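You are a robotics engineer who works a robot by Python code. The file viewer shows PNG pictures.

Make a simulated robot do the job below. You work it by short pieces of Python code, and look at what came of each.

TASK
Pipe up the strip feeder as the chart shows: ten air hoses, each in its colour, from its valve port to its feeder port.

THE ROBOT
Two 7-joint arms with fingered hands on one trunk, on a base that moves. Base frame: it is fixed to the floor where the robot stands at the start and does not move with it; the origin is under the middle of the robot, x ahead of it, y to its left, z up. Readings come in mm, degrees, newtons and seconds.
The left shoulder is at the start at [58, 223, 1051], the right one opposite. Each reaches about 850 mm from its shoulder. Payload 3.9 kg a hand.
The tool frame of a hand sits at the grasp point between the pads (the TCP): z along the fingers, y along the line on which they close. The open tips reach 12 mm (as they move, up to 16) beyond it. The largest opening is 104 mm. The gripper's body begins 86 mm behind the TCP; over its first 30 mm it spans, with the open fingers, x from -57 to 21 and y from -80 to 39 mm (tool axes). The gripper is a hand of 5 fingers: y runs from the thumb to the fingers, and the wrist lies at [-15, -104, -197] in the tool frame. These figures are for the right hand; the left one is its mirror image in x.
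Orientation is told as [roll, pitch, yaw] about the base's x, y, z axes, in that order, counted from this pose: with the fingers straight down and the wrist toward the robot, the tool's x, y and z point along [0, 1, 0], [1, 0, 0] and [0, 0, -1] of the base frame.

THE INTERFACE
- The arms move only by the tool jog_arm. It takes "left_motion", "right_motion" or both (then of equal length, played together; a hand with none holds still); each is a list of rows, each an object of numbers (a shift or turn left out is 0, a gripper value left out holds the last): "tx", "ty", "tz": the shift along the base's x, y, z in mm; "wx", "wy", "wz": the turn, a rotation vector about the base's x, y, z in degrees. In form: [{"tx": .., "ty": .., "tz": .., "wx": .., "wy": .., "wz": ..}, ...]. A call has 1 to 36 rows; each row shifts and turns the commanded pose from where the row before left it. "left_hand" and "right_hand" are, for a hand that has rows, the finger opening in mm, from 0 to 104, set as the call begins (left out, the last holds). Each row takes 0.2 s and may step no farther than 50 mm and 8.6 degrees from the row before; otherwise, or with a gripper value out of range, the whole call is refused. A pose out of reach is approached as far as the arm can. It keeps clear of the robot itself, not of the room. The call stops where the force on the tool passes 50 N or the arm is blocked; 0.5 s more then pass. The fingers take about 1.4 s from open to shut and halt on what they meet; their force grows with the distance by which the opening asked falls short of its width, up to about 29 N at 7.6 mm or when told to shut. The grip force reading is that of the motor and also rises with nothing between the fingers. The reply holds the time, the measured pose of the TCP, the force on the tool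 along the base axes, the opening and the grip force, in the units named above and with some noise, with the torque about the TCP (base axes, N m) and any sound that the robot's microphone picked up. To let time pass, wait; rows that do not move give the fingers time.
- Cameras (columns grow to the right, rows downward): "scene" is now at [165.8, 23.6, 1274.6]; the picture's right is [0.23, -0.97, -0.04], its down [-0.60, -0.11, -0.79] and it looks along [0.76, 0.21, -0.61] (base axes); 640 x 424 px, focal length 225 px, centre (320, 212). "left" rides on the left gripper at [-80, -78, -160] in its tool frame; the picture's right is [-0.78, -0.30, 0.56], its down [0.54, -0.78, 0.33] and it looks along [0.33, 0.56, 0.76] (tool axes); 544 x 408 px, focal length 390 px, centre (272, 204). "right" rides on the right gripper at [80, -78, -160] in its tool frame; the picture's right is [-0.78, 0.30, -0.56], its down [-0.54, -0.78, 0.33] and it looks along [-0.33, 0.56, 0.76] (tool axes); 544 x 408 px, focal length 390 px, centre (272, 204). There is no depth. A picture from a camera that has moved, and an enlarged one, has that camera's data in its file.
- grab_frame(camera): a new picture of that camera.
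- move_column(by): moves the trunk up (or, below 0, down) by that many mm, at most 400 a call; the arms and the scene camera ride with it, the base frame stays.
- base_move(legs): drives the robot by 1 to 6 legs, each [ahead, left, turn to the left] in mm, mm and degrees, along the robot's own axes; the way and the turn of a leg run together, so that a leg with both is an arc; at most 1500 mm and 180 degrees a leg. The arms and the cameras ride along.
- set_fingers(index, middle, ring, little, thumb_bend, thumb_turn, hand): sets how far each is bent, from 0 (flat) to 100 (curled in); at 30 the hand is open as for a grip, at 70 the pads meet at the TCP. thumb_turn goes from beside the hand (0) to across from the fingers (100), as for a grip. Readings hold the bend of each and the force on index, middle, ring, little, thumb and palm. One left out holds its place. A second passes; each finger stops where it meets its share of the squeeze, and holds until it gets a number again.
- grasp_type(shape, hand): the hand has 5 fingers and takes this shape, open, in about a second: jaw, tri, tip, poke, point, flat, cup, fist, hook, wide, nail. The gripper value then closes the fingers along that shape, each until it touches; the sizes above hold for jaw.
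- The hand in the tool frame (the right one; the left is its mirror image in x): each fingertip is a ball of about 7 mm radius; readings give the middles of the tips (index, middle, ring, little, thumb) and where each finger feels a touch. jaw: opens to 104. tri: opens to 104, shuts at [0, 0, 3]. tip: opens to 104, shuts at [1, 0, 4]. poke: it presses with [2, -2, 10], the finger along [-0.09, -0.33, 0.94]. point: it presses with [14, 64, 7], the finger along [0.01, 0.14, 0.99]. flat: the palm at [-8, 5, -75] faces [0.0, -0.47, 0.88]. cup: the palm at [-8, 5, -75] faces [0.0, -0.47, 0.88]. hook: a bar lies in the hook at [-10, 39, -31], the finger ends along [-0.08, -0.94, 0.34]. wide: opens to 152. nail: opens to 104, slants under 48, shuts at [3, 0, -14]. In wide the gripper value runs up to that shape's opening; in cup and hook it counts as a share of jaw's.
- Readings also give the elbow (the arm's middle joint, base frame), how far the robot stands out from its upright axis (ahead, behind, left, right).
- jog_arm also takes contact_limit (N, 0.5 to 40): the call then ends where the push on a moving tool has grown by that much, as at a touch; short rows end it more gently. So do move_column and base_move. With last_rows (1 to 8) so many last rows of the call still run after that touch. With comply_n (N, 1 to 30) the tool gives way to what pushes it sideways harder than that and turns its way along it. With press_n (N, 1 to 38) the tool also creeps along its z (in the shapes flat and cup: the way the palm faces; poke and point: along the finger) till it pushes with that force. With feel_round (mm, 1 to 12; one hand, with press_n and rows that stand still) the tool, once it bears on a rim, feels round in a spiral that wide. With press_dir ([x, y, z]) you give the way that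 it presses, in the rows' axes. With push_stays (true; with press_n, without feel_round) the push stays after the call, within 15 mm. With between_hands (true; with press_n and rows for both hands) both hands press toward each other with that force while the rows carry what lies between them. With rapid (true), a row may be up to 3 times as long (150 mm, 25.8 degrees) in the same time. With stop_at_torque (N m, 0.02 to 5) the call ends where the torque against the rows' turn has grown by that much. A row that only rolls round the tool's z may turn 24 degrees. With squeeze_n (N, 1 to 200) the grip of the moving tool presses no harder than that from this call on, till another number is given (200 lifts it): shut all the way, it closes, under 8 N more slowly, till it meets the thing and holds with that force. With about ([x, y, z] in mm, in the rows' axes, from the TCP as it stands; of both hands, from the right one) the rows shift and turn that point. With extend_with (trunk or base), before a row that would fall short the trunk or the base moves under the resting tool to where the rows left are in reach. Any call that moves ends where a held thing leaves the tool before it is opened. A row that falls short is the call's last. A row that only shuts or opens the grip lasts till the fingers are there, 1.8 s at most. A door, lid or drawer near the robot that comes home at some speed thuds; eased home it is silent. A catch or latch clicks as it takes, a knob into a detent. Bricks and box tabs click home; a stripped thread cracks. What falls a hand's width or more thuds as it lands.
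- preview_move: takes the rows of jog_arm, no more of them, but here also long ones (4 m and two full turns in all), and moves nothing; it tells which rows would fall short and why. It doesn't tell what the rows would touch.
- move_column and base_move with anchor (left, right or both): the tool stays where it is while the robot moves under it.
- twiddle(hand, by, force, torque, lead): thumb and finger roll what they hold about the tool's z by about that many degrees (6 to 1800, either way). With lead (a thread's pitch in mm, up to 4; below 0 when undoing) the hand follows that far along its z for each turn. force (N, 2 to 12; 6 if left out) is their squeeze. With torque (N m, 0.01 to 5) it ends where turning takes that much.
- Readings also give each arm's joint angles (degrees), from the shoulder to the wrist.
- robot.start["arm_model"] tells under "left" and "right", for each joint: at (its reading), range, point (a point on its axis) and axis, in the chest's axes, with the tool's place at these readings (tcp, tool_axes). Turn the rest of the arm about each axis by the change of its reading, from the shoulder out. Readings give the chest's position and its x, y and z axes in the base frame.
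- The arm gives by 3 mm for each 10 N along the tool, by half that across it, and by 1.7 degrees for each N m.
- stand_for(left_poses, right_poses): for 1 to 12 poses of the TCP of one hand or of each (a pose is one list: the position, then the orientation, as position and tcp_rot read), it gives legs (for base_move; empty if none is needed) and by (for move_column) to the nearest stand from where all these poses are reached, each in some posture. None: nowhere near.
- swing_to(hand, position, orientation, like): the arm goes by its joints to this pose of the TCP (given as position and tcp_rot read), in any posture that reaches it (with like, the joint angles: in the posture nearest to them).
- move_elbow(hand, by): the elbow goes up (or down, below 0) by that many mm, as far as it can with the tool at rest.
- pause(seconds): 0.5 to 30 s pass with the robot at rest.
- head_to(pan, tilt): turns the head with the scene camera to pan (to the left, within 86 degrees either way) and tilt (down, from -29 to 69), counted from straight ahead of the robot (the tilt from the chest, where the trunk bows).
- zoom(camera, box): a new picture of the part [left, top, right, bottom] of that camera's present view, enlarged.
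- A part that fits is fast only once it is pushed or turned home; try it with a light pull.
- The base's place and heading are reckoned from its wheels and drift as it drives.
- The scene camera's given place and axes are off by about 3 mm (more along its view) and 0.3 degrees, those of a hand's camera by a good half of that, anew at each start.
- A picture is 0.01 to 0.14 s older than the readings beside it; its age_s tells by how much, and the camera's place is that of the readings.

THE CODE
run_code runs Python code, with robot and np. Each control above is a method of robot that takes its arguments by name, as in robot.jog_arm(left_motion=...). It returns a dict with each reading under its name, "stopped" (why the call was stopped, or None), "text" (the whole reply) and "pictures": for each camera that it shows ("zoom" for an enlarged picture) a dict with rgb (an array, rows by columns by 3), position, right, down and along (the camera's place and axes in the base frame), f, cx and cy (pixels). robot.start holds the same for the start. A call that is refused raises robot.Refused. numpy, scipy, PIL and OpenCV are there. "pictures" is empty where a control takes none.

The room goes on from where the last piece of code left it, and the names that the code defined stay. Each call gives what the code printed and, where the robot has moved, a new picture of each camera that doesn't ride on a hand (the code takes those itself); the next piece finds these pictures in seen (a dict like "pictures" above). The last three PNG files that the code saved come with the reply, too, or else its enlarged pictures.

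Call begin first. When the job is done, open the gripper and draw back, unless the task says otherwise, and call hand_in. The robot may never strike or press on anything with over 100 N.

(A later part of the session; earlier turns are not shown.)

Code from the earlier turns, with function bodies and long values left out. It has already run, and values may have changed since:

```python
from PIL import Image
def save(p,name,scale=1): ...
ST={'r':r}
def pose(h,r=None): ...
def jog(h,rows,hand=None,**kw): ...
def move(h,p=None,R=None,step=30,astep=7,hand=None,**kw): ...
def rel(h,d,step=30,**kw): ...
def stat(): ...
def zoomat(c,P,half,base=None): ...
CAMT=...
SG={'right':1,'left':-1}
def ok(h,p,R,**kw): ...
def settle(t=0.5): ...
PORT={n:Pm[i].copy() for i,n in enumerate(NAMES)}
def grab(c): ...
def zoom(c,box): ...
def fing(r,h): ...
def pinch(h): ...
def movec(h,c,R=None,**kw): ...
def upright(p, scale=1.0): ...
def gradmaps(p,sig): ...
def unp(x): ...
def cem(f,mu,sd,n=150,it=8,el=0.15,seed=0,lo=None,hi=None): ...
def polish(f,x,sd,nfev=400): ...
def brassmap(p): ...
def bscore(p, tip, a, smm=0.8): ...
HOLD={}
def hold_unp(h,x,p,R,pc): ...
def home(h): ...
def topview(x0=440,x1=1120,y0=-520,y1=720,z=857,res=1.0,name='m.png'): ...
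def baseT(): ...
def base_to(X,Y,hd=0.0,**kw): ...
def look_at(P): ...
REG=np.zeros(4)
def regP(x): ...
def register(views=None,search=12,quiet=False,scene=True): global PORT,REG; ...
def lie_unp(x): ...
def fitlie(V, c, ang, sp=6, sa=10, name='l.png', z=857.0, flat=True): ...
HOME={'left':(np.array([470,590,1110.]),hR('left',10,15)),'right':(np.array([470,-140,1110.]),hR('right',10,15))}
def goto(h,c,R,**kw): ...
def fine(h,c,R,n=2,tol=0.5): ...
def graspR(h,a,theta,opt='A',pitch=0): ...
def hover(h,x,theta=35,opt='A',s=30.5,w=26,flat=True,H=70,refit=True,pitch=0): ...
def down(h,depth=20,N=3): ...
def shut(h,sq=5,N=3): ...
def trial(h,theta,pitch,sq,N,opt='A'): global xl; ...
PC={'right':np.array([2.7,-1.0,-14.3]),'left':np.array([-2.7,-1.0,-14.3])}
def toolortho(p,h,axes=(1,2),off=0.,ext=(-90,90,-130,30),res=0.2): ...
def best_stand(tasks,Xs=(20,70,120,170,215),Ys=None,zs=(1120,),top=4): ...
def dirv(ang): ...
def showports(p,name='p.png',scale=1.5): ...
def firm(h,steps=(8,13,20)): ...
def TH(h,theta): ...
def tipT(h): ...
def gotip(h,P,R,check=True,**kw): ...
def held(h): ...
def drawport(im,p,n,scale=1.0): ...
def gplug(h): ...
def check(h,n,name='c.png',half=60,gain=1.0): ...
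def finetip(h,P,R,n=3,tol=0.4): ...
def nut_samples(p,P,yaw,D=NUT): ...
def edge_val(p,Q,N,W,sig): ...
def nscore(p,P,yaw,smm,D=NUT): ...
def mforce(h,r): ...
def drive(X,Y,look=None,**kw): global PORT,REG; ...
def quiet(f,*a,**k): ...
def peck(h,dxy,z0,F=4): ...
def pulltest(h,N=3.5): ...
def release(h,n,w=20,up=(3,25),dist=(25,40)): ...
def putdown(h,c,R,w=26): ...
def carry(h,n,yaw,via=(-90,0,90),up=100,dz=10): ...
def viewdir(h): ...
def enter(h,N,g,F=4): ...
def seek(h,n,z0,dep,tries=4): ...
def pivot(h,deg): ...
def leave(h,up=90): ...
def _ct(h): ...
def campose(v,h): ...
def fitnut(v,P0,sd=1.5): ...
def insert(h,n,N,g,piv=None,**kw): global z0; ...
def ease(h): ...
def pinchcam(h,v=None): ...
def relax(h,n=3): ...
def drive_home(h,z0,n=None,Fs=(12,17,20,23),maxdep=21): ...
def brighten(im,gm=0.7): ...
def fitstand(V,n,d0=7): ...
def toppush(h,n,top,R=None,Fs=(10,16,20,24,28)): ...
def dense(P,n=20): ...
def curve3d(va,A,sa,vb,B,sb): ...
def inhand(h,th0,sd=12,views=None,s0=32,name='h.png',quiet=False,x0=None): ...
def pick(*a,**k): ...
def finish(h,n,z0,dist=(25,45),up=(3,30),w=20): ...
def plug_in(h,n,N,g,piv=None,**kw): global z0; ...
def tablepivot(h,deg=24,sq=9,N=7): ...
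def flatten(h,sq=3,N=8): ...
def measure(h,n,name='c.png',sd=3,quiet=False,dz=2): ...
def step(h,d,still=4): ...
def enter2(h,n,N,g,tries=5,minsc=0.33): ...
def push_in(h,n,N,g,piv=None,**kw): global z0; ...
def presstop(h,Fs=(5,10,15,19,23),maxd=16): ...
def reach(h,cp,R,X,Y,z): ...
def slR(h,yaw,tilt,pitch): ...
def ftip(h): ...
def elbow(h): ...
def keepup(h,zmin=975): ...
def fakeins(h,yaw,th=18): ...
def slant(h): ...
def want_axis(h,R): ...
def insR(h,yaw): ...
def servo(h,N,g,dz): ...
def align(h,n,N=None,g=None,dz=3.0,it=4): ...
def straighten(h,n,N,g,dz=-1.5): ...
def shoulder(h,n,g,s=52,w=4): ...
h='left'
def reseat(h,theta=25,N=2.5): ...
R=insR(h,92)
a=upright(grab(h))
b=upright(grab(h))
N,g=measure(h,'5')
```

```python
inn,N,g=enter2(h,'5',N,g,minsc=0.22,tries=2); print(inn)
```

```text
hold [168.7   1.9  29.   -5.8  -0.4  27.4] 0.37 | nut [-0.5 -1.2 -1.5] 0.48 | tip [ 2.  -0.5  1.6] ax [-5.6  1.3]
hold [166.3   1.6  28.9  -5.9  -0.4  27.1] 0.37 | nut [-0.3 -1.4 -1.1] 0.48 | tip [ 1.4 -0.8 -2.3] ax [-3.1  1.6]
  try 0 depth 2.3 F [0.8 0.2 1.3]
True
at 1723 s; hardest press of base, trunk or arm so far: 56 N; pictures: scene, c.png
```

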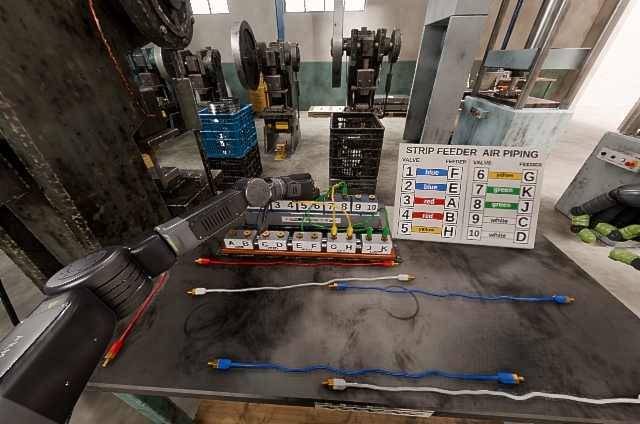

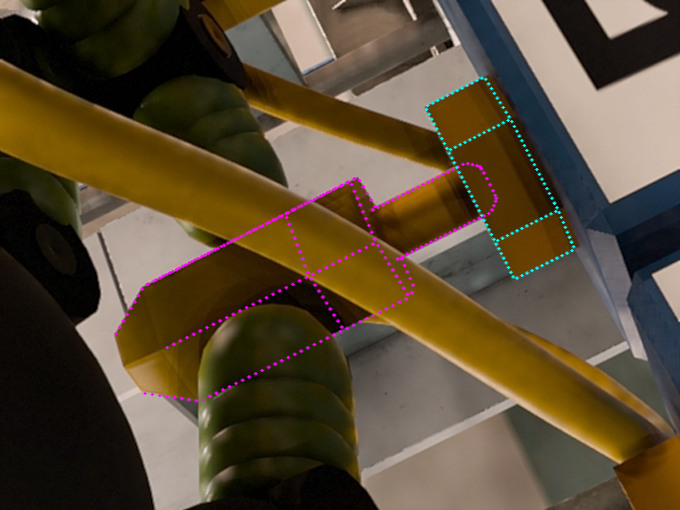

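```python
N,g=straighten(h,'5',N,g)
z0=pose(h)[0][2]-(g[0][2]-N[2])
r=jog(h,[{}]*10,press_n=6,press_dir=[0,0,-1]); print('depth',round(z0-pose(h)[0][2],1),mforce(h,r))
N,g=measure(h,'5')
if N[2]-g[0][2]>3.2:
    snap=drive_home(h,z0,Fs=(12,17,20),maxdep=19); print(snap); fing(ST['r'],h)
    if snap: print(pulltest(h))
    else: ease(h)
    N,g=measure(h,'5')
```

```text
F [ 1.6 -1.1  3. ]
hold [164.    3.5  28.6  -5.8  -0.6  27.1] 0.38 | nut [-0.2 -1.6 -0.2] 0.49 | tip [ 1.6 -0.8 -3.6] ax [-1.1 -0.4]
depth 7.5 [0.8 0.  4.3]
hold [163.6   3.5  28.5  -5.4  -0.7  27. ] 0.33 | nut [-0.3 -0.9 -1.4] 0.51 | tip [ 0.4 -0.3 -6.3] ax [-0.5 -0.5]
push 12 depth 9.4 [ 1.9  0.3 11.3] 29.6 27.5
SOUND heard snap
push 17 depth 15.3 [ 0.6  0.8 13.7] 34.0 28.6
True
w 5.1 F 29.5 ff [33.8, 0.0, 0.0, 0.1, 28.9, 0.0] tcp [975.3 255.1 982.3] f [ 1.   1.1 15.4]
   idx [-2.1, 9.5, -12.6] at [962.3 246.  983.3] touch [-2.7, 5.6, -7.9] d [ 4.5  3.8 -1.7]
   thb [-2.7, -13.5, -14.3] at [961.3 269.  984.4] touch [-3.6, -9.3, -9.1] d [ 4.6 -4.2 -2.5]
pull [-0.5  1.8 -5.6] steps 5
True
hold [160.4   4.1  29.5  -6.5   0.   26.7] 0.22 | nut [ 0.2 -1.  -1.7] 0.48 | tip [  3.4  -1.7 -12.2] ax [ 2.6 -0.7]
at 1740 s; hardest press of base, trunk or arm so far: 56 N; pictures: scene, c.png
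```

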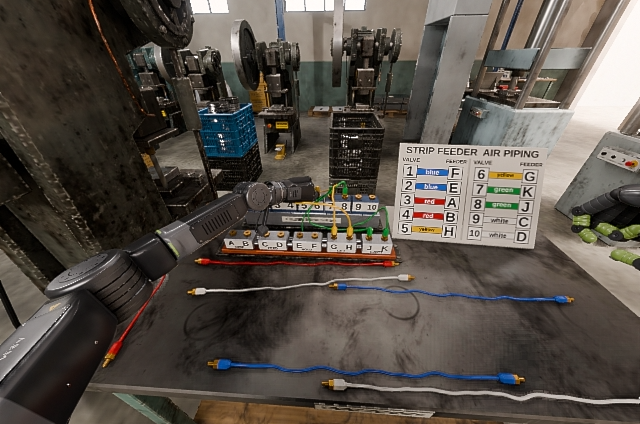

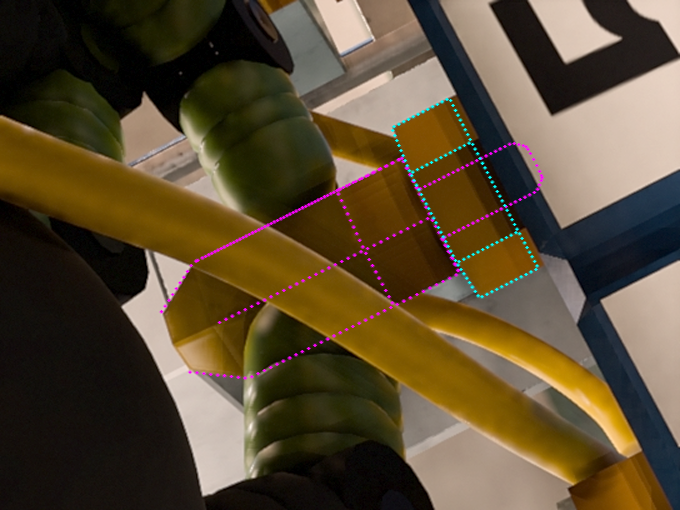

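```python
release(h,'5',w=20,dist=(20,15),up=(6,55)); print(ST['r']['left_force'])
rel(h,[-25,10,25],step=10,contact_limit=5); settle()
upright(grab(h)).save('a.png')
```

```text
[0.2, 0.1, -0.6]
at 1751 s; hardest press of base, trunk or arm so far: 56 N; pictures: scene, a.png
```

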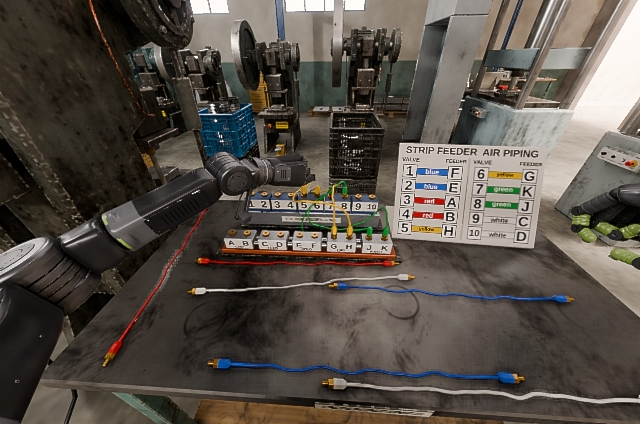

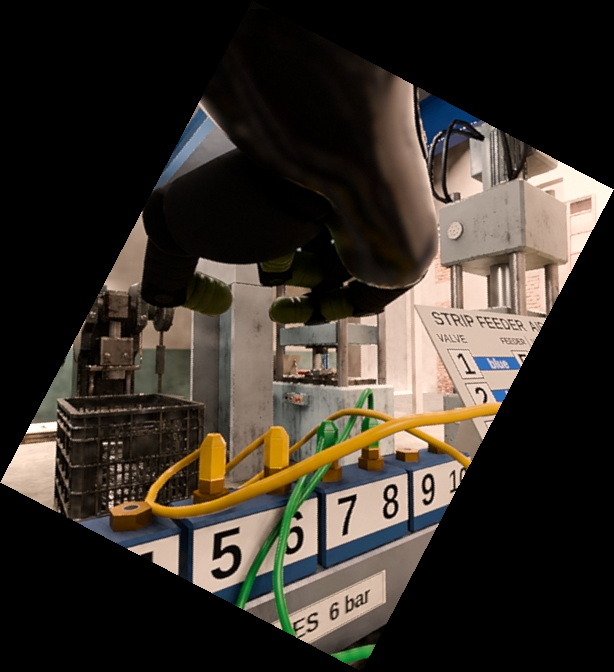

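```python
c=pinch(h); goto(h,[800,380,1120],pose(h)[1],step=20); settle()
v1=zoomat('scene',[930,240,960],55); save(v1,'a.png')
v2=grab(h); upright(v2).save('b.png')
```

```text
at 1754 s; hardest press of base, trunk or arm so far: 56 N; pictures: scene, a.png, b.png
```

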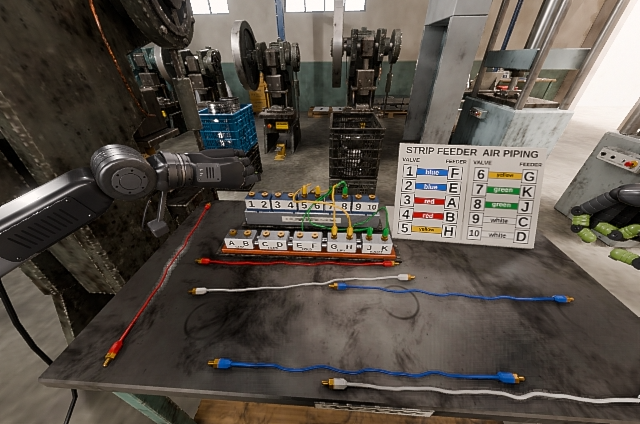

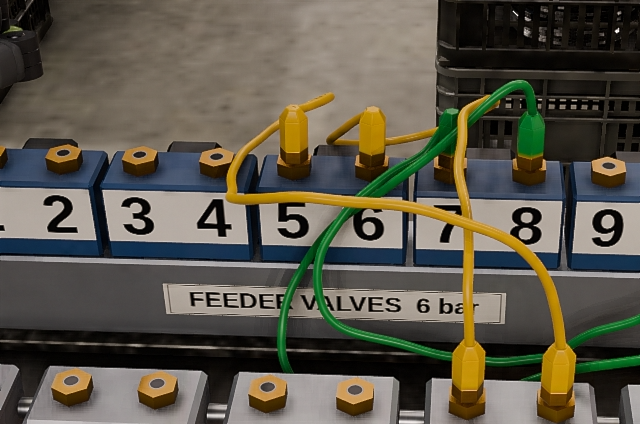

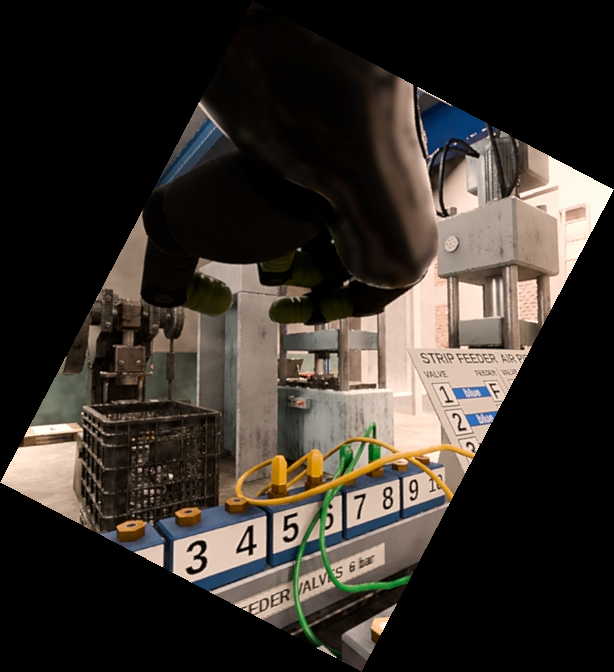

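```python
leave('left')
best_stand([('right',[776,530,857],graspR('right',dirv(90),22))],Xs=(120,170,205),Ys=(400,440,480,520),top=6)
for yaw in (50,65,80,98): 
    print(yaw); best_stand([('right',PORT['B']+[0,0,31],fakeins('right',yaw))],Xs=(70,120,170,205),Ys=(300,360,420,480),top=2)
print('V4'); best_stand([('right',PORT['4']+[0,0,31],fakeins('right',65))],Xs=(205,),Ys=(300,360,420,480),top=2)
best_stand([('left',PORT['4']+[0,0,31],fakeins('left',92))],Xs=(205,),Ys=(100,150,200,250,300),top=2)
look_at([700,800,1000]); settle(); topview(440,1120,-100,720,res=0.8)
```

```text
(40, 170, 520, 1120, [40], [[68, 19, -67, 83, 40, -63, 67]])
(38, 205, 480, 1120, [38], [[68, 16, -70, 88, 36, -67, 75]])
(37, 120, 520, 1120, [37], [[71, 14, -66, 68, 45, -58, 59]])
(37, 205, 520, 1120, [37], [[66, 22, -67, 92, 38, -66, 73]])
(36, 170, 480, 1120, [36], [[70, 13, -69, 79, 39, -63, 70]])
(33, 205, 440, 1120, [33], [[70, 10, -72, 83, 35, -67, 78]])
50
(41, 170, 480, 1120, [41], [[72, 18, -75, 89, -5, -71, -1]])
(38, 205, 480, 1120, [38], [[70, 20, -76, 97, -6, -77, -1]])
65
(47, 170, 480, 1120, [47], [[70, 26, -73, 94, 1, -54, -8]])
(44, 120, 480, 1120, [44], [[73, 21, -72, 81, 3, -46, -11]])
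80
(50, 120, 480, 1120, [50], [[73, 27, -72, 80, 21, -28, -29]])
(49, 170, 480, 1120, [49], [[70, 32, -71, 94, 14, -35, -22]])
98
(56, 170, 480, 1120, [56], [[81, 38, -87, 88, 59, -10, -58]])
(52, 170, 420, 1120, [52], [[78, 29, -81, 85, 44, -16, -47]])
V4
(53, 205, 480, 1120, [53], [[78, 30, -68, 73, 24, -34, -29]])
(46, 205, 420, 1120, [46], [[79, 23, -70, 71, 18, -38, -24]])
(46, 205, 150, 1120, [46], [[72, 27, -47, 61, 89, -34, -112]])
(46, 205, 200, 1120, [46], [[76, 25, -59, 61, 87, -27, -103]])
at 1764 s; hardest press of base, trunk or arm so far: 56 N; pictures: scene, m.png
```

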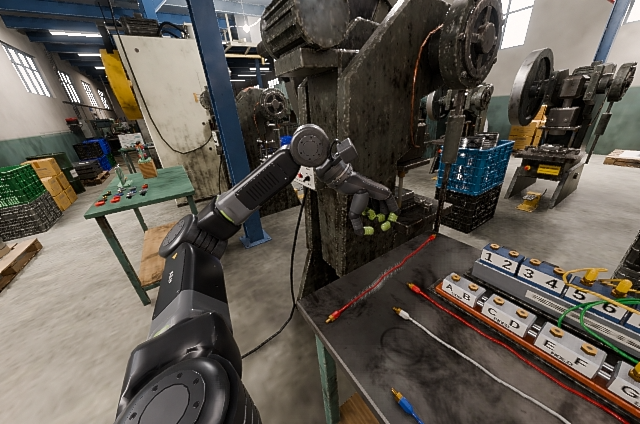

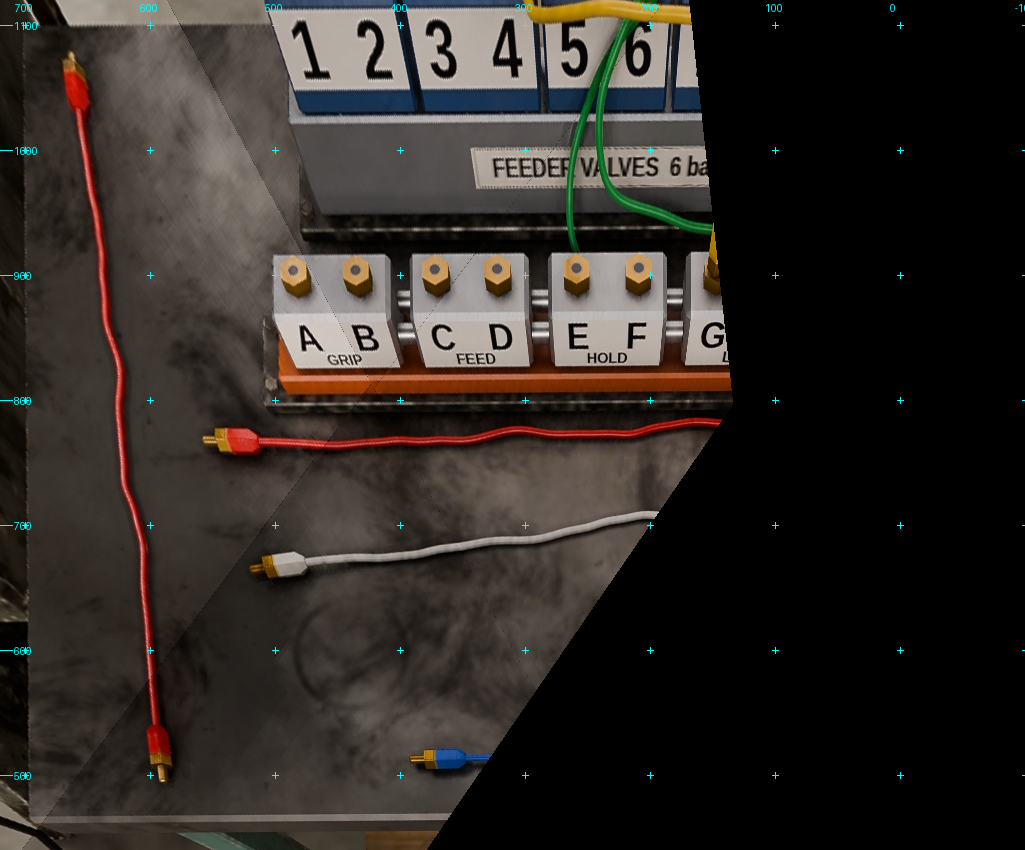

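```python
def hover(h,x,theta=35,opt='A',s=30.5,w=26,flat=True,H=70,refit=True,pitch=0):
    g=lie_unp(x); R=graspR(h,g[1],theta,opt,pitch); G=g[0]-s*g[1]
    if H:
        goto(h,G+[0,0,H+70],R,hand=w,step=35,astep=7); keepup(h,1050)
        goto(h,G+[0,0,H],R,hand=w,step=25,astep=7); keepup(h,1010)
    goto(h,G+[0,0,20],R,step=20,hand=w); keepup(h,980); settle()
    if refit: x=fitlie([zoomat(h,x[[0,1,3]],70)],x[:2],x[2],sp=refit if refit is not True else 2,sa=4,flat=flat,z=x[3] if not flat else 857.)
    g=lie_unp(x); R=graspR(h,g[1],theta,opt,pitch); G=g[0]-s*g[1]
    movec(h,G+[0,0,14],R); fine(h,G+[0,0,14],R,1)
    return x,G,R
def tuck(h):
    b=baseT(); p,R=HOME[h]; return move(h,p+[b[0]-77-60,b[1]-227+SG[h]*80,20],R)
tuck('left'); stat()
reg0=REG.copy()
drive(170,470,look=[800,450,880]); d=(REG-reg0)[:2]; print(d)
h='right'
okp=pick(h,np.array([768,535])+d,90,theta=24,s=33); print(okp,elbow(h))
```

```text
left [ 533.2  441.7 1130. ] y [ 98. -17.  -0.] z [ -5. -25. -97.] w 20.9 F 0.2 q [104.  84. -52. 126. 108. -89.  44.] el [ 284.  710. 1134.]
right [ 588.2 -210.7 1110.1] y [98. 18.  0.] z [ -5.  26. -97.] w 20.7 F 0.0 q [130.  88. -90. 110. 106. -82.  22.] el [ 261. -389. 1129.]
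base [200.1 158.1] -0.1 chest [ 195.8  160.4 1117.2] out [449.0, 402.0, 617.0, 612.0] t 1764.9
base [170.2 462.6  -0.4]
register 14 [-2.5, 7.63, 0.03, 0.81] rms 0.08
[-0.6 -8.5]
lying [767.4 526.8  88.9 856.9  -0.4  -0.4] score 0.53
lying [765.9 528.2  89.1 857.1   0.    4.1] score 0.61
w 24.9 F 0.0 ff [0.1, 0.0, 0.1, 0.0, 4.6, 0.0] tcp [764.  520.7 844.3] f [-0.7 -1.1  5.1]
   idx [1.9, 19.9, -14.6] at [783.8 516.1 858.4]
   thb [1.9, -19.7, -14.3] at [744.2 517.  858.1] touch [-2.0, -21.5, -8.6] d [-1.8 -1.2 -6.8]
w 8.7 F 9.4 ff [8.9, 0.0, 0.0, 0.1, 8.9, 0.0] tcp [764.  520.5 866. ] f [-0.6  0.1  0. ]
   idx [2.7, 11.3, -12.7] at [775.3 517.5 878.7] touch [2.8, 5.6, -13.1] d [-5.7  0.1  0.4]
   thb [2.6, -14.8, -14.7] at [749.1 517.2 880.5] touch [2.6, -9.0, -12.3] d [ 5.8  0.8 -2.2]
inhand right th,ph,s,n,y,roll [20.4 -1.9 30.7  3.7 -1.5 24. ] score 0.59
True [ 521.8  164.2 1112.5]
at 1788 s; hardest press of base, trunk or arm so far: 56 N; pictures: scene, pk.png
```

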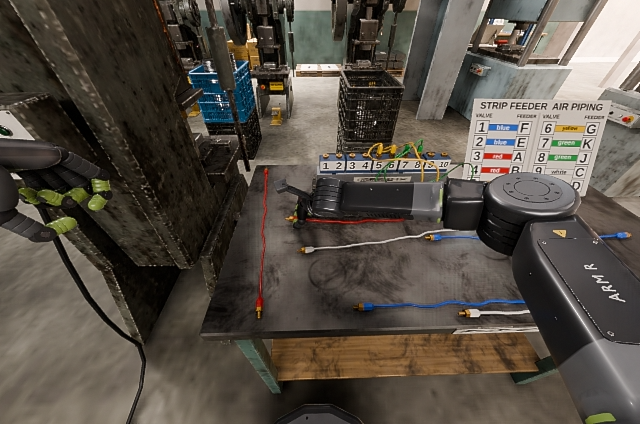

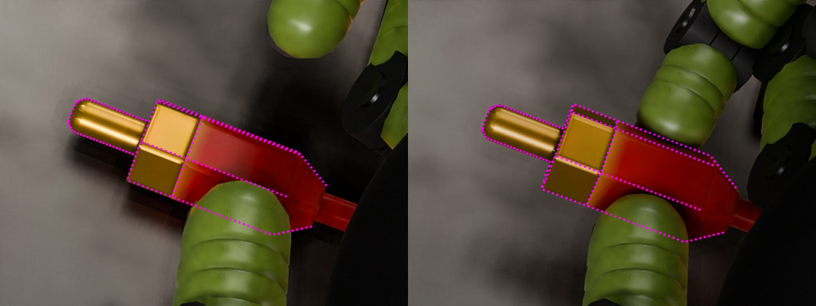

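```python
a=dirv(100)
for P,tl in (([740,560,980],35),([700,600,1130],55),([680,620,1260],65)):
    R=graspR(h,a,tl); print(ok(h,np.array(P)-R@PC[h],R)[0])
for P,tl in (([740,560,980],35),([700,600,1130],55),([680,620,1260],65)):
    R=graspR(h,a,tl); goto(h,P,R,step=12,astep=4); print(held(h),ST['r']['right_force'],elbow(h))
settle(); look_at([760,300,900]); inhand(h,HOLD[h]['x'][0],x0=HOLD[h]['x'],s0=31,sd=8)
save(zoomat('scene',[760,300,860],120),'a.png')
```

```text
True
True
True
True [0.0, 0.4, 0.1] [ 520.1  155.1 1146.1]
True [0.5, 0.2, -0.3] [ 513.3  145.  1177.2]
True [0.6, -0.9, -1.3] [ 504.3  162.3 1218. ]
inhand right th,ph,s,n,y,roll [18.9 -1.4 30.7  3.9 -1.5 25.4] score 0.57
at 1799 s; hardest press of base, trunk or arm so far: 56 N; pictures: scene, h.png, a.png
```

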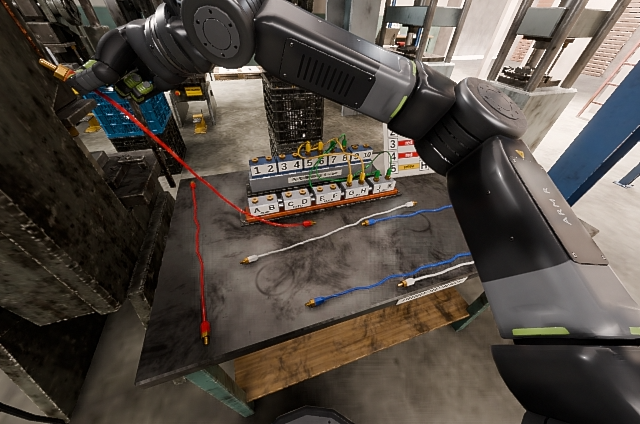

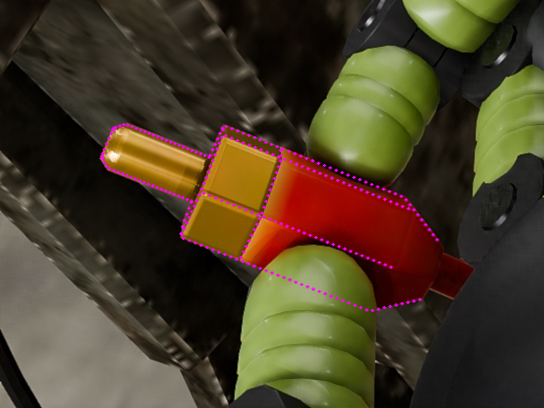

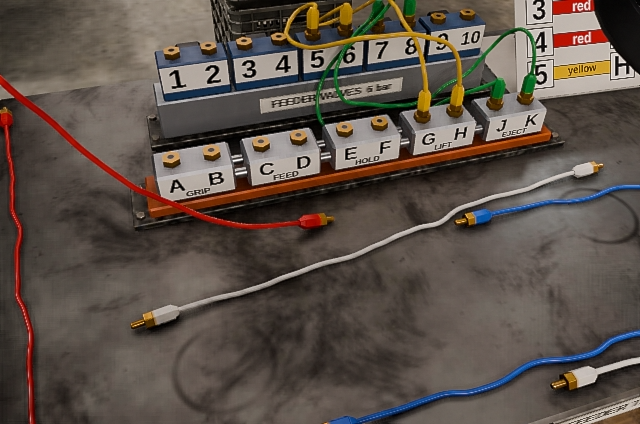

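```python
THMIN=14.
goto(h,[720,560,1180],graspR(h,dirv(100),30),step=12,astep=4)
goto(h,[790,500,1130],insR(h,65),step=10,astep=4); print(held(h),elbow(h))
drive(212,470,look=[900,330,950]); print(held(h),pinch(h))
inhand(h,HOLD[h]['x'][0],x0=HOLD[h]['x'],s0=31,sd=8,name=None)
R=insR(h,65); gotip(h,PORT['4']+[-25,35,60],R,step=10); settle(1); print(elbow(h))
inhand(h,HOLD[h]['x'][0],x0=HOLD[h]['x'],s0=31,sd=8,name=None)
upright(grab(h)).save('a.png'); save(zoomat('scene',[880,330,960],120),'b.png')
```

```text
True [ 484.   204.7 1286.2]
base [214.3 473.   -0.4]
register 13 [-2.6, 7.61, 0.01, 0.82] rms 0.06
True [ 830.4  508.2 1128.3]
inhand right th,ph,s,n,y,roll [  4.4  -1.5  30.6   5.5  -2.  -27.5] score 0.58
[ 523.8  108.5 1210.7]
inhand right th,ph,s,n,y,roll [  4.6  -1.4  30.7   5.1  -2.2 -28.1] score 0.61
at 1816 s; hardest press of base, trunk or arm so far: 56 N; pictures: scene, a.png, b.png
```

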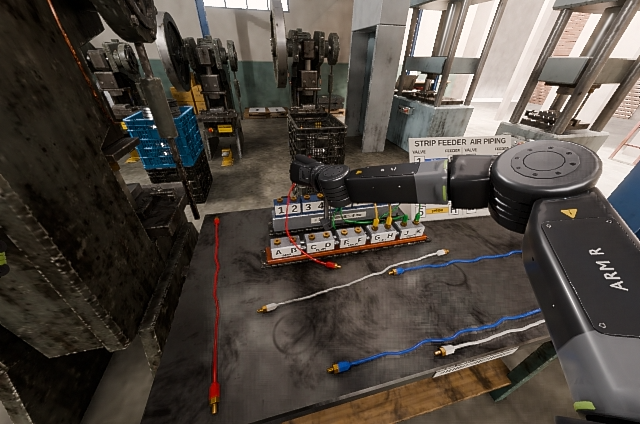

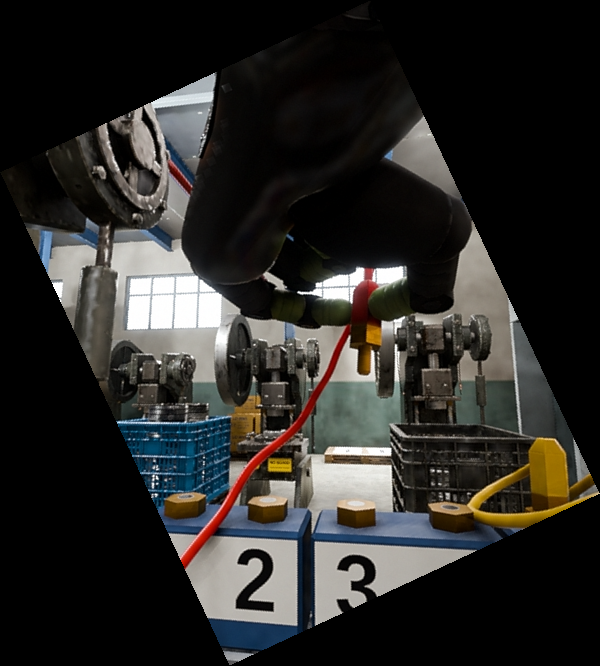

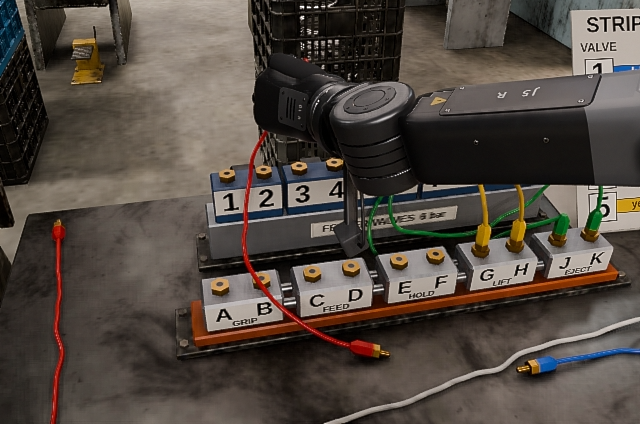

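```python
THMIN=11.
R=insR(h,65); gotip(h,PORT['4']+[-8,25,16],R,step=8,contact_limit=4); gotip(h,PORT['4']+[0,0,10],R,step=5,check=False,contact_limit=4); settle(1); print(ST['r']['right_force'],pose(h)[0]+pose(h)[1]@CAMT[h]['p'])
N,g=measure(h,'4',sd=5)
okk,N,g=align(h,'4',N,g); print(okk, mforce(h,ST['r'])); upright(grab(h)).save('a.png')
```

```text
[-0.5, 0.6, 0.1] [792.9 296.7 963. ]
hold [  4.9   0.5  31.    6.   -2.4 -29.6] 0.57 | nut [ 0.1 -2.9 -0.1] 0.47 | tip [ 3.9  5.2 10.3] ax [-4.7  4.2]
hold [  7.4   2.9  30.6   6.5  -2.  -28.9] 0.58 | nut [-0.1 -3.1 -0.4] 0.49 | tip [4.7 0.2 5.1] ax [-1.8  3.5]
hold [  7.7   3.   30.7   6.2  -2.2 -28.5] 0.59 | nut [ 0.1 -2.5 -0.1] 0.51 | tip [-0.5 -0.   2.3] ax [-3.3  1.8]
hold [  7.8   3.1  30.7   6.3  -2.2 -28.5] 0.59 | nut [ 0.1 -1.6 -1. ] 0.50 | tip [1.3 0.2 3.5] ax [-3.2  1.8]
True [-0.1 -0.1  0.2]
at 1827 s; hardest press of base, trunk or arm so far: 56 N; pictures: scene, c.png, a.png
```

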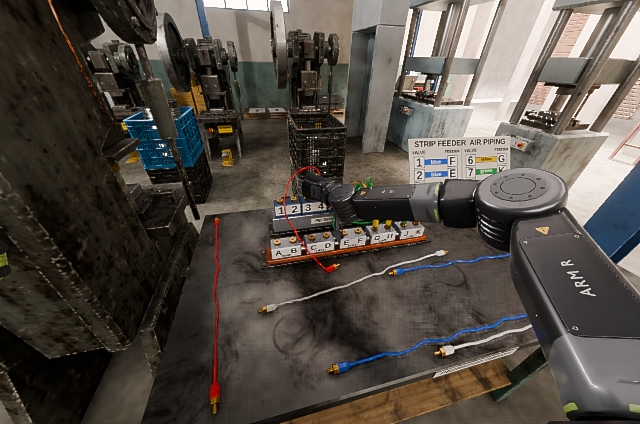

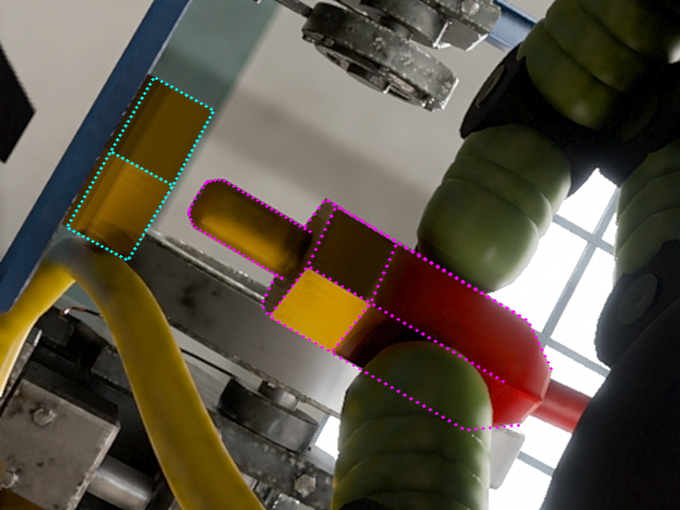

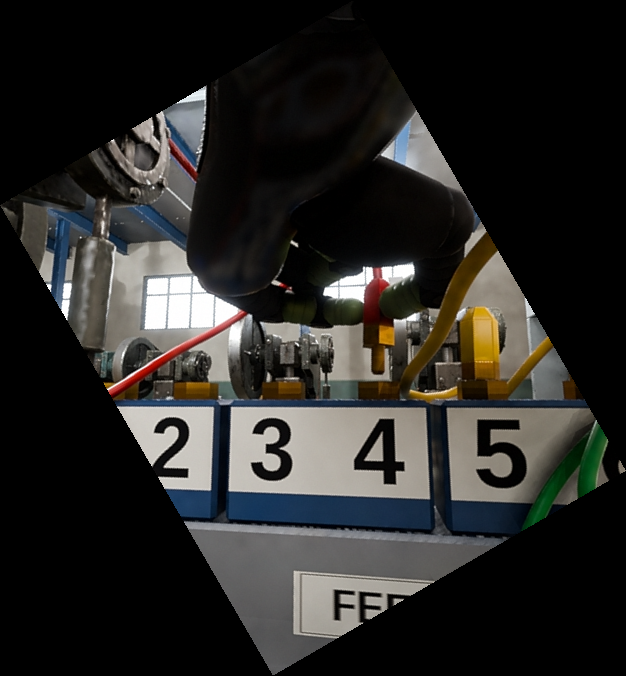

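```python
def seatup(h,n,N,g):
    global z0
    if np.hypot(*g[1][:2])*57.3>2: N,g=straighten(h,n,N,g)
    z0=pose(h)[0][2]-(g[0][2]-N[2])
    r=jog(h,[{}]*10,press_n=6,press_dir=[0,0,-1]); print('depth',round(z0-pose(h)[0][2],1),mforce(h,r))
    return measure(h,n)
inn,N,g=enter2(h,'4',N,g,tries=3); print(inn)
if inn: N,g=seatup(h,'4',N,g)
```

```text
hold [  8.7   1.4  30.3   6.1  -1.4 -27.7] 0.60 | nut [ 0.3 -1.1 -1. ] 0.52 | tip [ 1.7 -0.6  1.6] ax [-3.  -0.2]
hold [  9.8   1.   29.9   6.2  -1.2 -27.5] 0.51 | nut [ 0.  -1.9  0. ] 0.50 | tip [ 2.1  0.1 -1.9] ax [-2.3 -0.9]
  try 0 depth 1.9 F [0.3 0.2 1.1]
True
F [0.8 0.8 1.6]
hold [ 11.6   5.1  28.9   6.   -2.1 -29.7] 0.46 | nut [ 0.2 -1.5 -1.6] 0.54 | tip [ 2.4  0.1 -3.3] ax [1. 2.]
depth 5.4 [-0.1  0.7  4. ]
hold [ 11.5   2.9  28.5   6.4  -1.7 -28. ] 0.43 | nut [ 0.7 -1.  -1.7] 0.53 | tip [ 1.4  0.  -6.7] ax [0.3 0.2]
at 1834 s; hardest press of base, trunk or arm so far: 56 N; pictures: scene, c.png
```

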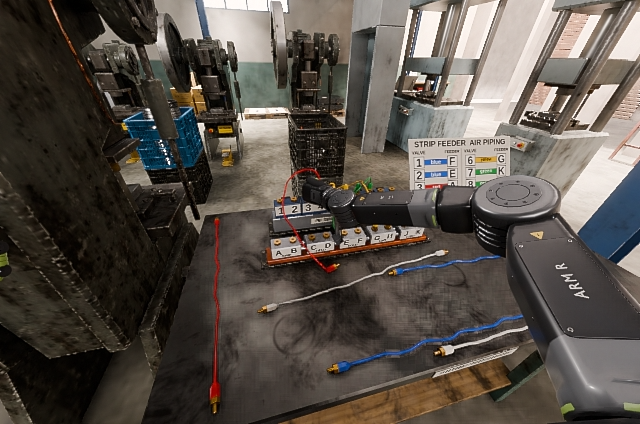

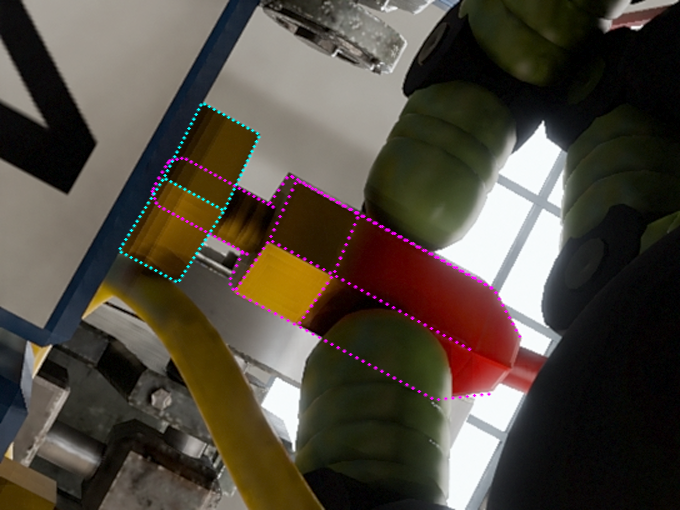

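```python
def pushtest(h,n,Fs=(12,17,20)):
    snap=drive_home(h,z0,Fs=Fs,maxdep=19); print('snap',snap)
    okp=pulltest(h) if snap else False
    if not snap: fing(ST['r'],h); ease(h)
    N,g=measure(h,n); return okp,N,g
okp,N,g=pushtest(h,'4'); print(okp)
```

```text
push 12 depth 9.2 [-0.6  0.6 11.4] 28.5 28.1
SOUND heard snap
push 17 depth 13.5 [-0.8  0.8 13.5] 29.2 28.7
snap True
pull [-0.9 -0.5 -4.4] steps 7
hold [ 12.6   5.1  30.4   6.6  -1.6 -28.1] 0.29 | nut [ 0.7 -1.3 -0.5] 0.46 | tip [  3.2   0.1 -12.1] ax [2.1 1.4]
True
at 1849 s; hardest press of base, trunk or arm so far: 56 N; pictures: scene, c.png
```

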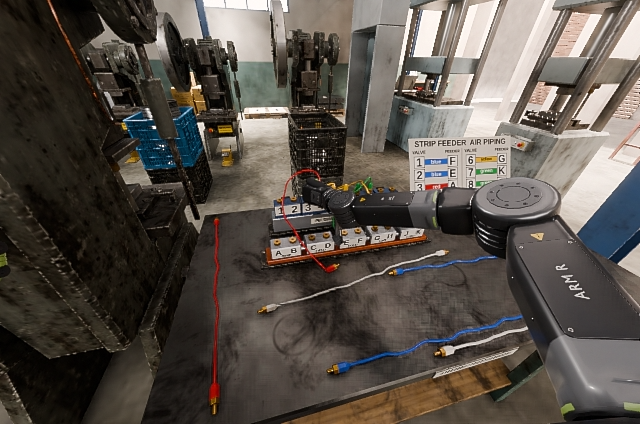

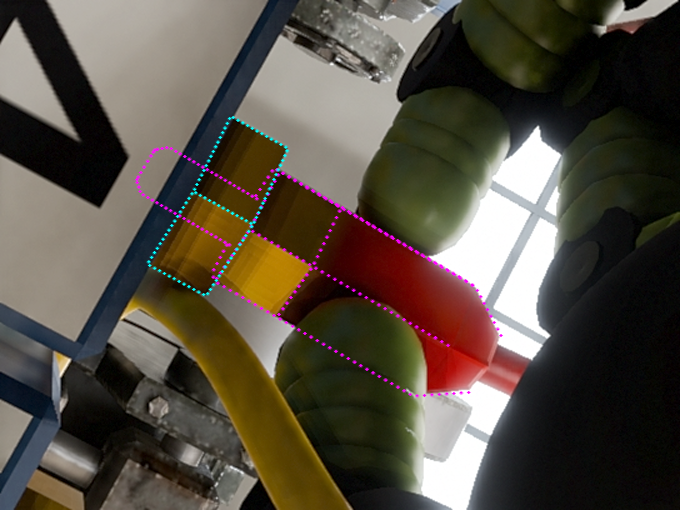

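```python
release(h,'4',w=20,dist=(22,0),up=(5,0)); r=rel(h,[-35,0,50],step=10,contact_limit=5); r=rel(h,[-30,-10,40],step=12,contact_limit=5); settle()
upright(grab(h)).save('a.png')
leave('right'); look_at([800,330,880]); settle(); topview(640,1100,150,700,res=0.6)
```

```text
at 1869 s; hardest press of base, trunk or arm so far: 56 N; pictures: scene, a.png, m.png
```

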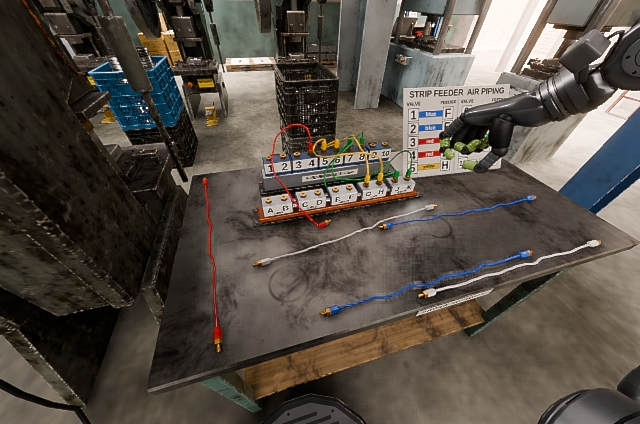

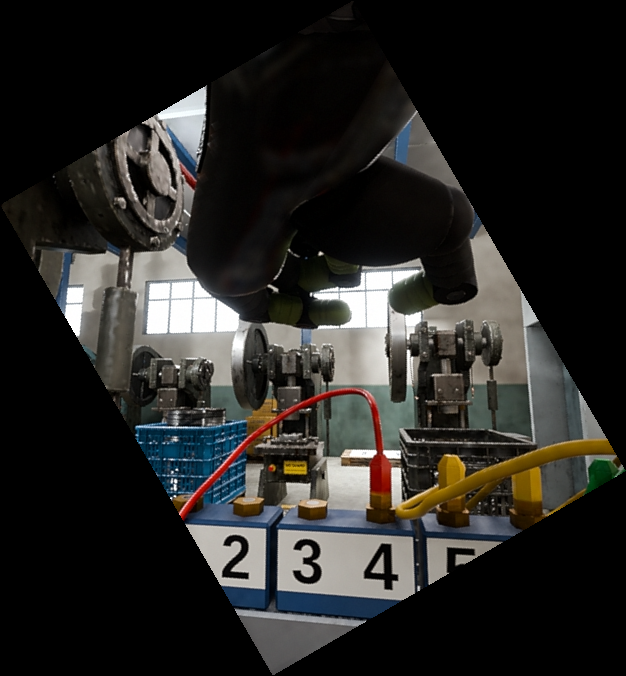

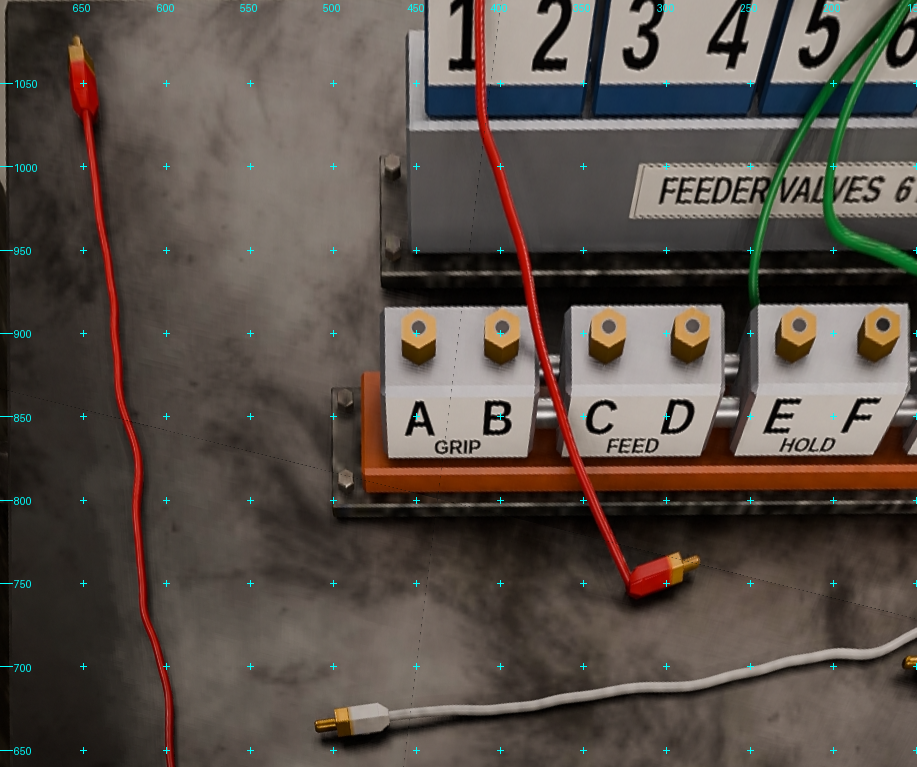

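```python
best_stand([('left',[756,305,857],graspR('left',dirv(-68),24)),('left',PORT['B']+[0,0,31],fakeins('left',80))],Xs=(120,170,205),Ys=range(100,401,50),top=3)
reg0=REG.copy(); home('left')
drive(165,250,look=[800,330,880]); d=(REG-reg0)[:2]; print(d)
h='left'
okp=pick(h,np.array([756,301])+d,-68,theta=25,s=30); print(okp,elbow(h))
```

```text
(53, 120, 100, 1120, [53, 55], [[61, 40, -56, 88, 40, -62, 73], [61, 48, -50, 75, 92, -23, -106]])
(40, 170, 100, 1120, [40, 42], [[57, 47, -56, 101, 38, -65, 79], [88, 61, -98, 89, 68, -1, -60]])
(37, 120, 150, 1120, [37, 53], [[62, 35, -58, 88, 36, -66, 77], [81, 50, -86, 79, 70, -7, -66]])
base [164.8 256.8  -0.4]
register 13 [-2.74, 12.73, 0.0, 0.91] rms 0.06
[-0.1  5.1]
lying [756.2 307.4 -71.  856.9  -0.    0.5] score 0.55
lying [754.9 306.8 -70.8 857.1   0.4  -3.3] score 0.58
w 25.5 F 0.0 ff [0.6, 0.0, 0.0, 0.0, 2.6, 0.0] tcp [755.4 312.4 844.9] f [ 1.5 -0.2  4.1]
   idx [-3.0, 20.6, -14.8] at [773.7 322.5 859.6] touch [3.2, 18.7, -8.3] d [-2.7  2.1 -8.5]
   thb [-2.8, -20.3, -14.7] at [735.  309.3 859.4] touch [1.8, -22.4, -8.0] d [-2.4  0.6 -8. ]
w 7.3 F 9.5 ff [8.1, 0.0, 0.0, 0.0, 8.4, 0.0] tcp [754.7 312.9 866. ] f [-0.4 -0.6 -0.2]
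   idx [-3.1, 11.0, -12.8] at [764.2 318.9 878.9] touch [-3.4, 5.6, -8.0] d [-4.3 -3.9 -4.2]
   thb [-1.5, -13.5, -14.5] at [740.3 313.  879.8] touch [-2.0, -9.1, -8.6] d [ 5.1 -1.4 -5.1]
inhand left th,ph,s,n,y,roll [165.5   4.   27.9  -5.   -1.2  27.7] score 0.58
True [ 475.8  635.4 1024.2]
at 1894 s; hardest press of base, trunk or arm so far: 56 N; pictures: scene, pk.png
```

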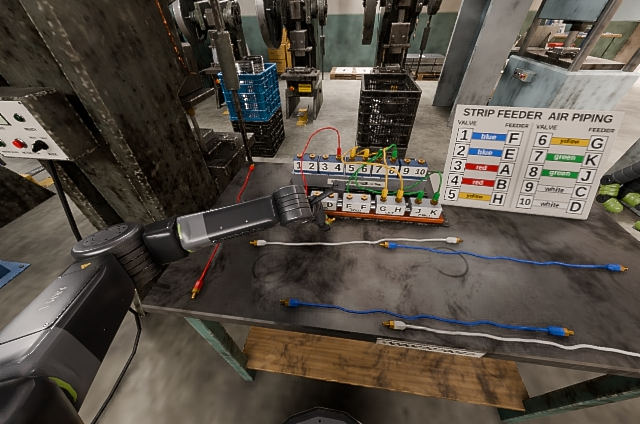

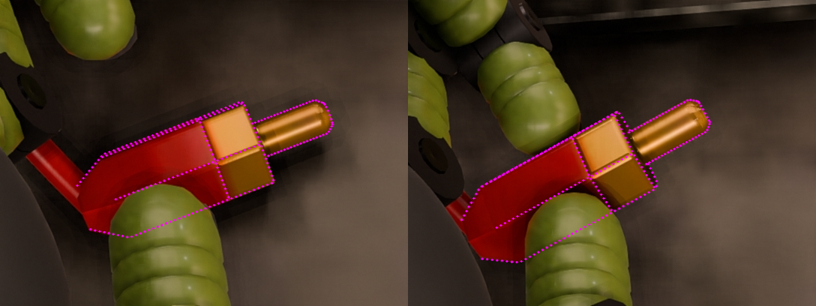

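```python
THMIN=16.
c=pinch(h); R=pose(h)[1]
goto(h,c+[-15,0,110],R,step=10); keepup(h,1020)
goto(h,[770,300,1150],insR(h,60),step=12,astep=4); print(held(h),elbow(h))
goto(h,[840,290,1340],insR(h,80),step=12,astep=4); settle(1); v1=zoom('scene',[200,20,480,280])
goto(h,[855,330,1180],insR(h,80),step=10,astep=4); settle(1); v2=zoom('scene',[200,20,480,280]); print(held(h),elbow(h))
Image.fromarray(np.hstack([v1['rgb'],v2['rgb']])).save('a.png')
```

```text
True [ 484.1  589.6 1239.5]
True [ 475.9  630.7 1214.5]
at 1915 s; hardest press of base, trunk or arm so far: 56 N; pictures: scene, a.png
```

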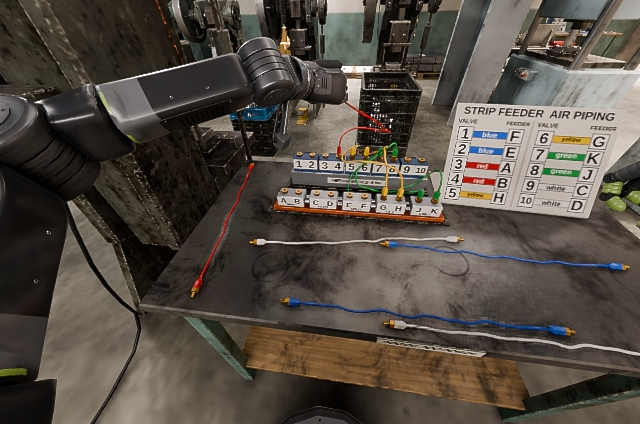

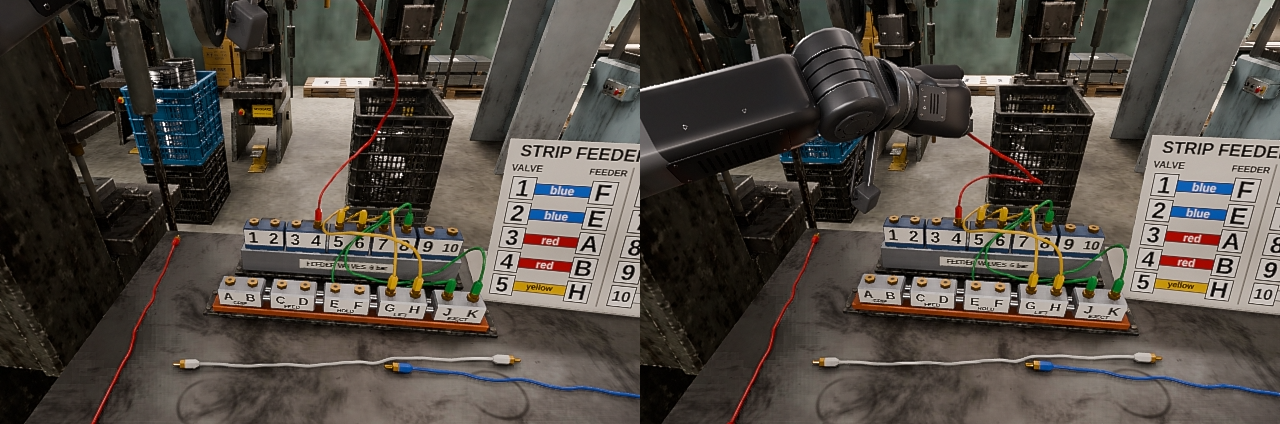

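```python
quiet(inhand,h,HOLD[h]['x'][0],x0=HOLD[h]['x'],s0=28,sd=6,name=None); print(HOLD[h]['x'],HOLD[h]['score'])
R=insR(h,75); gotip(h,PORT['B']+[5,0,110],R,step=10); settle(1); v1=zoom('scene',[220,100,480,300])
gotip(h,PORT['B']+[0,0,40],R,step=8); settle(1); v2=zoom('scene',[220,100,480,300]); print(held(h),elbow(h))
Image.fromarray(np.hstack([v1['rgb'],v2['rgb']])).save('a.png'); upright(grab(h)).save('b.png')
```

```text
[168.    2.2  27.5  -5.   -1.   27.8] 0.4916819835620979
True [ 442.5  697.  1076. ]
at 1922 s; hardest press of base, trunk or arm so far: 56 N; pictures: scene, a.png, b.png
```

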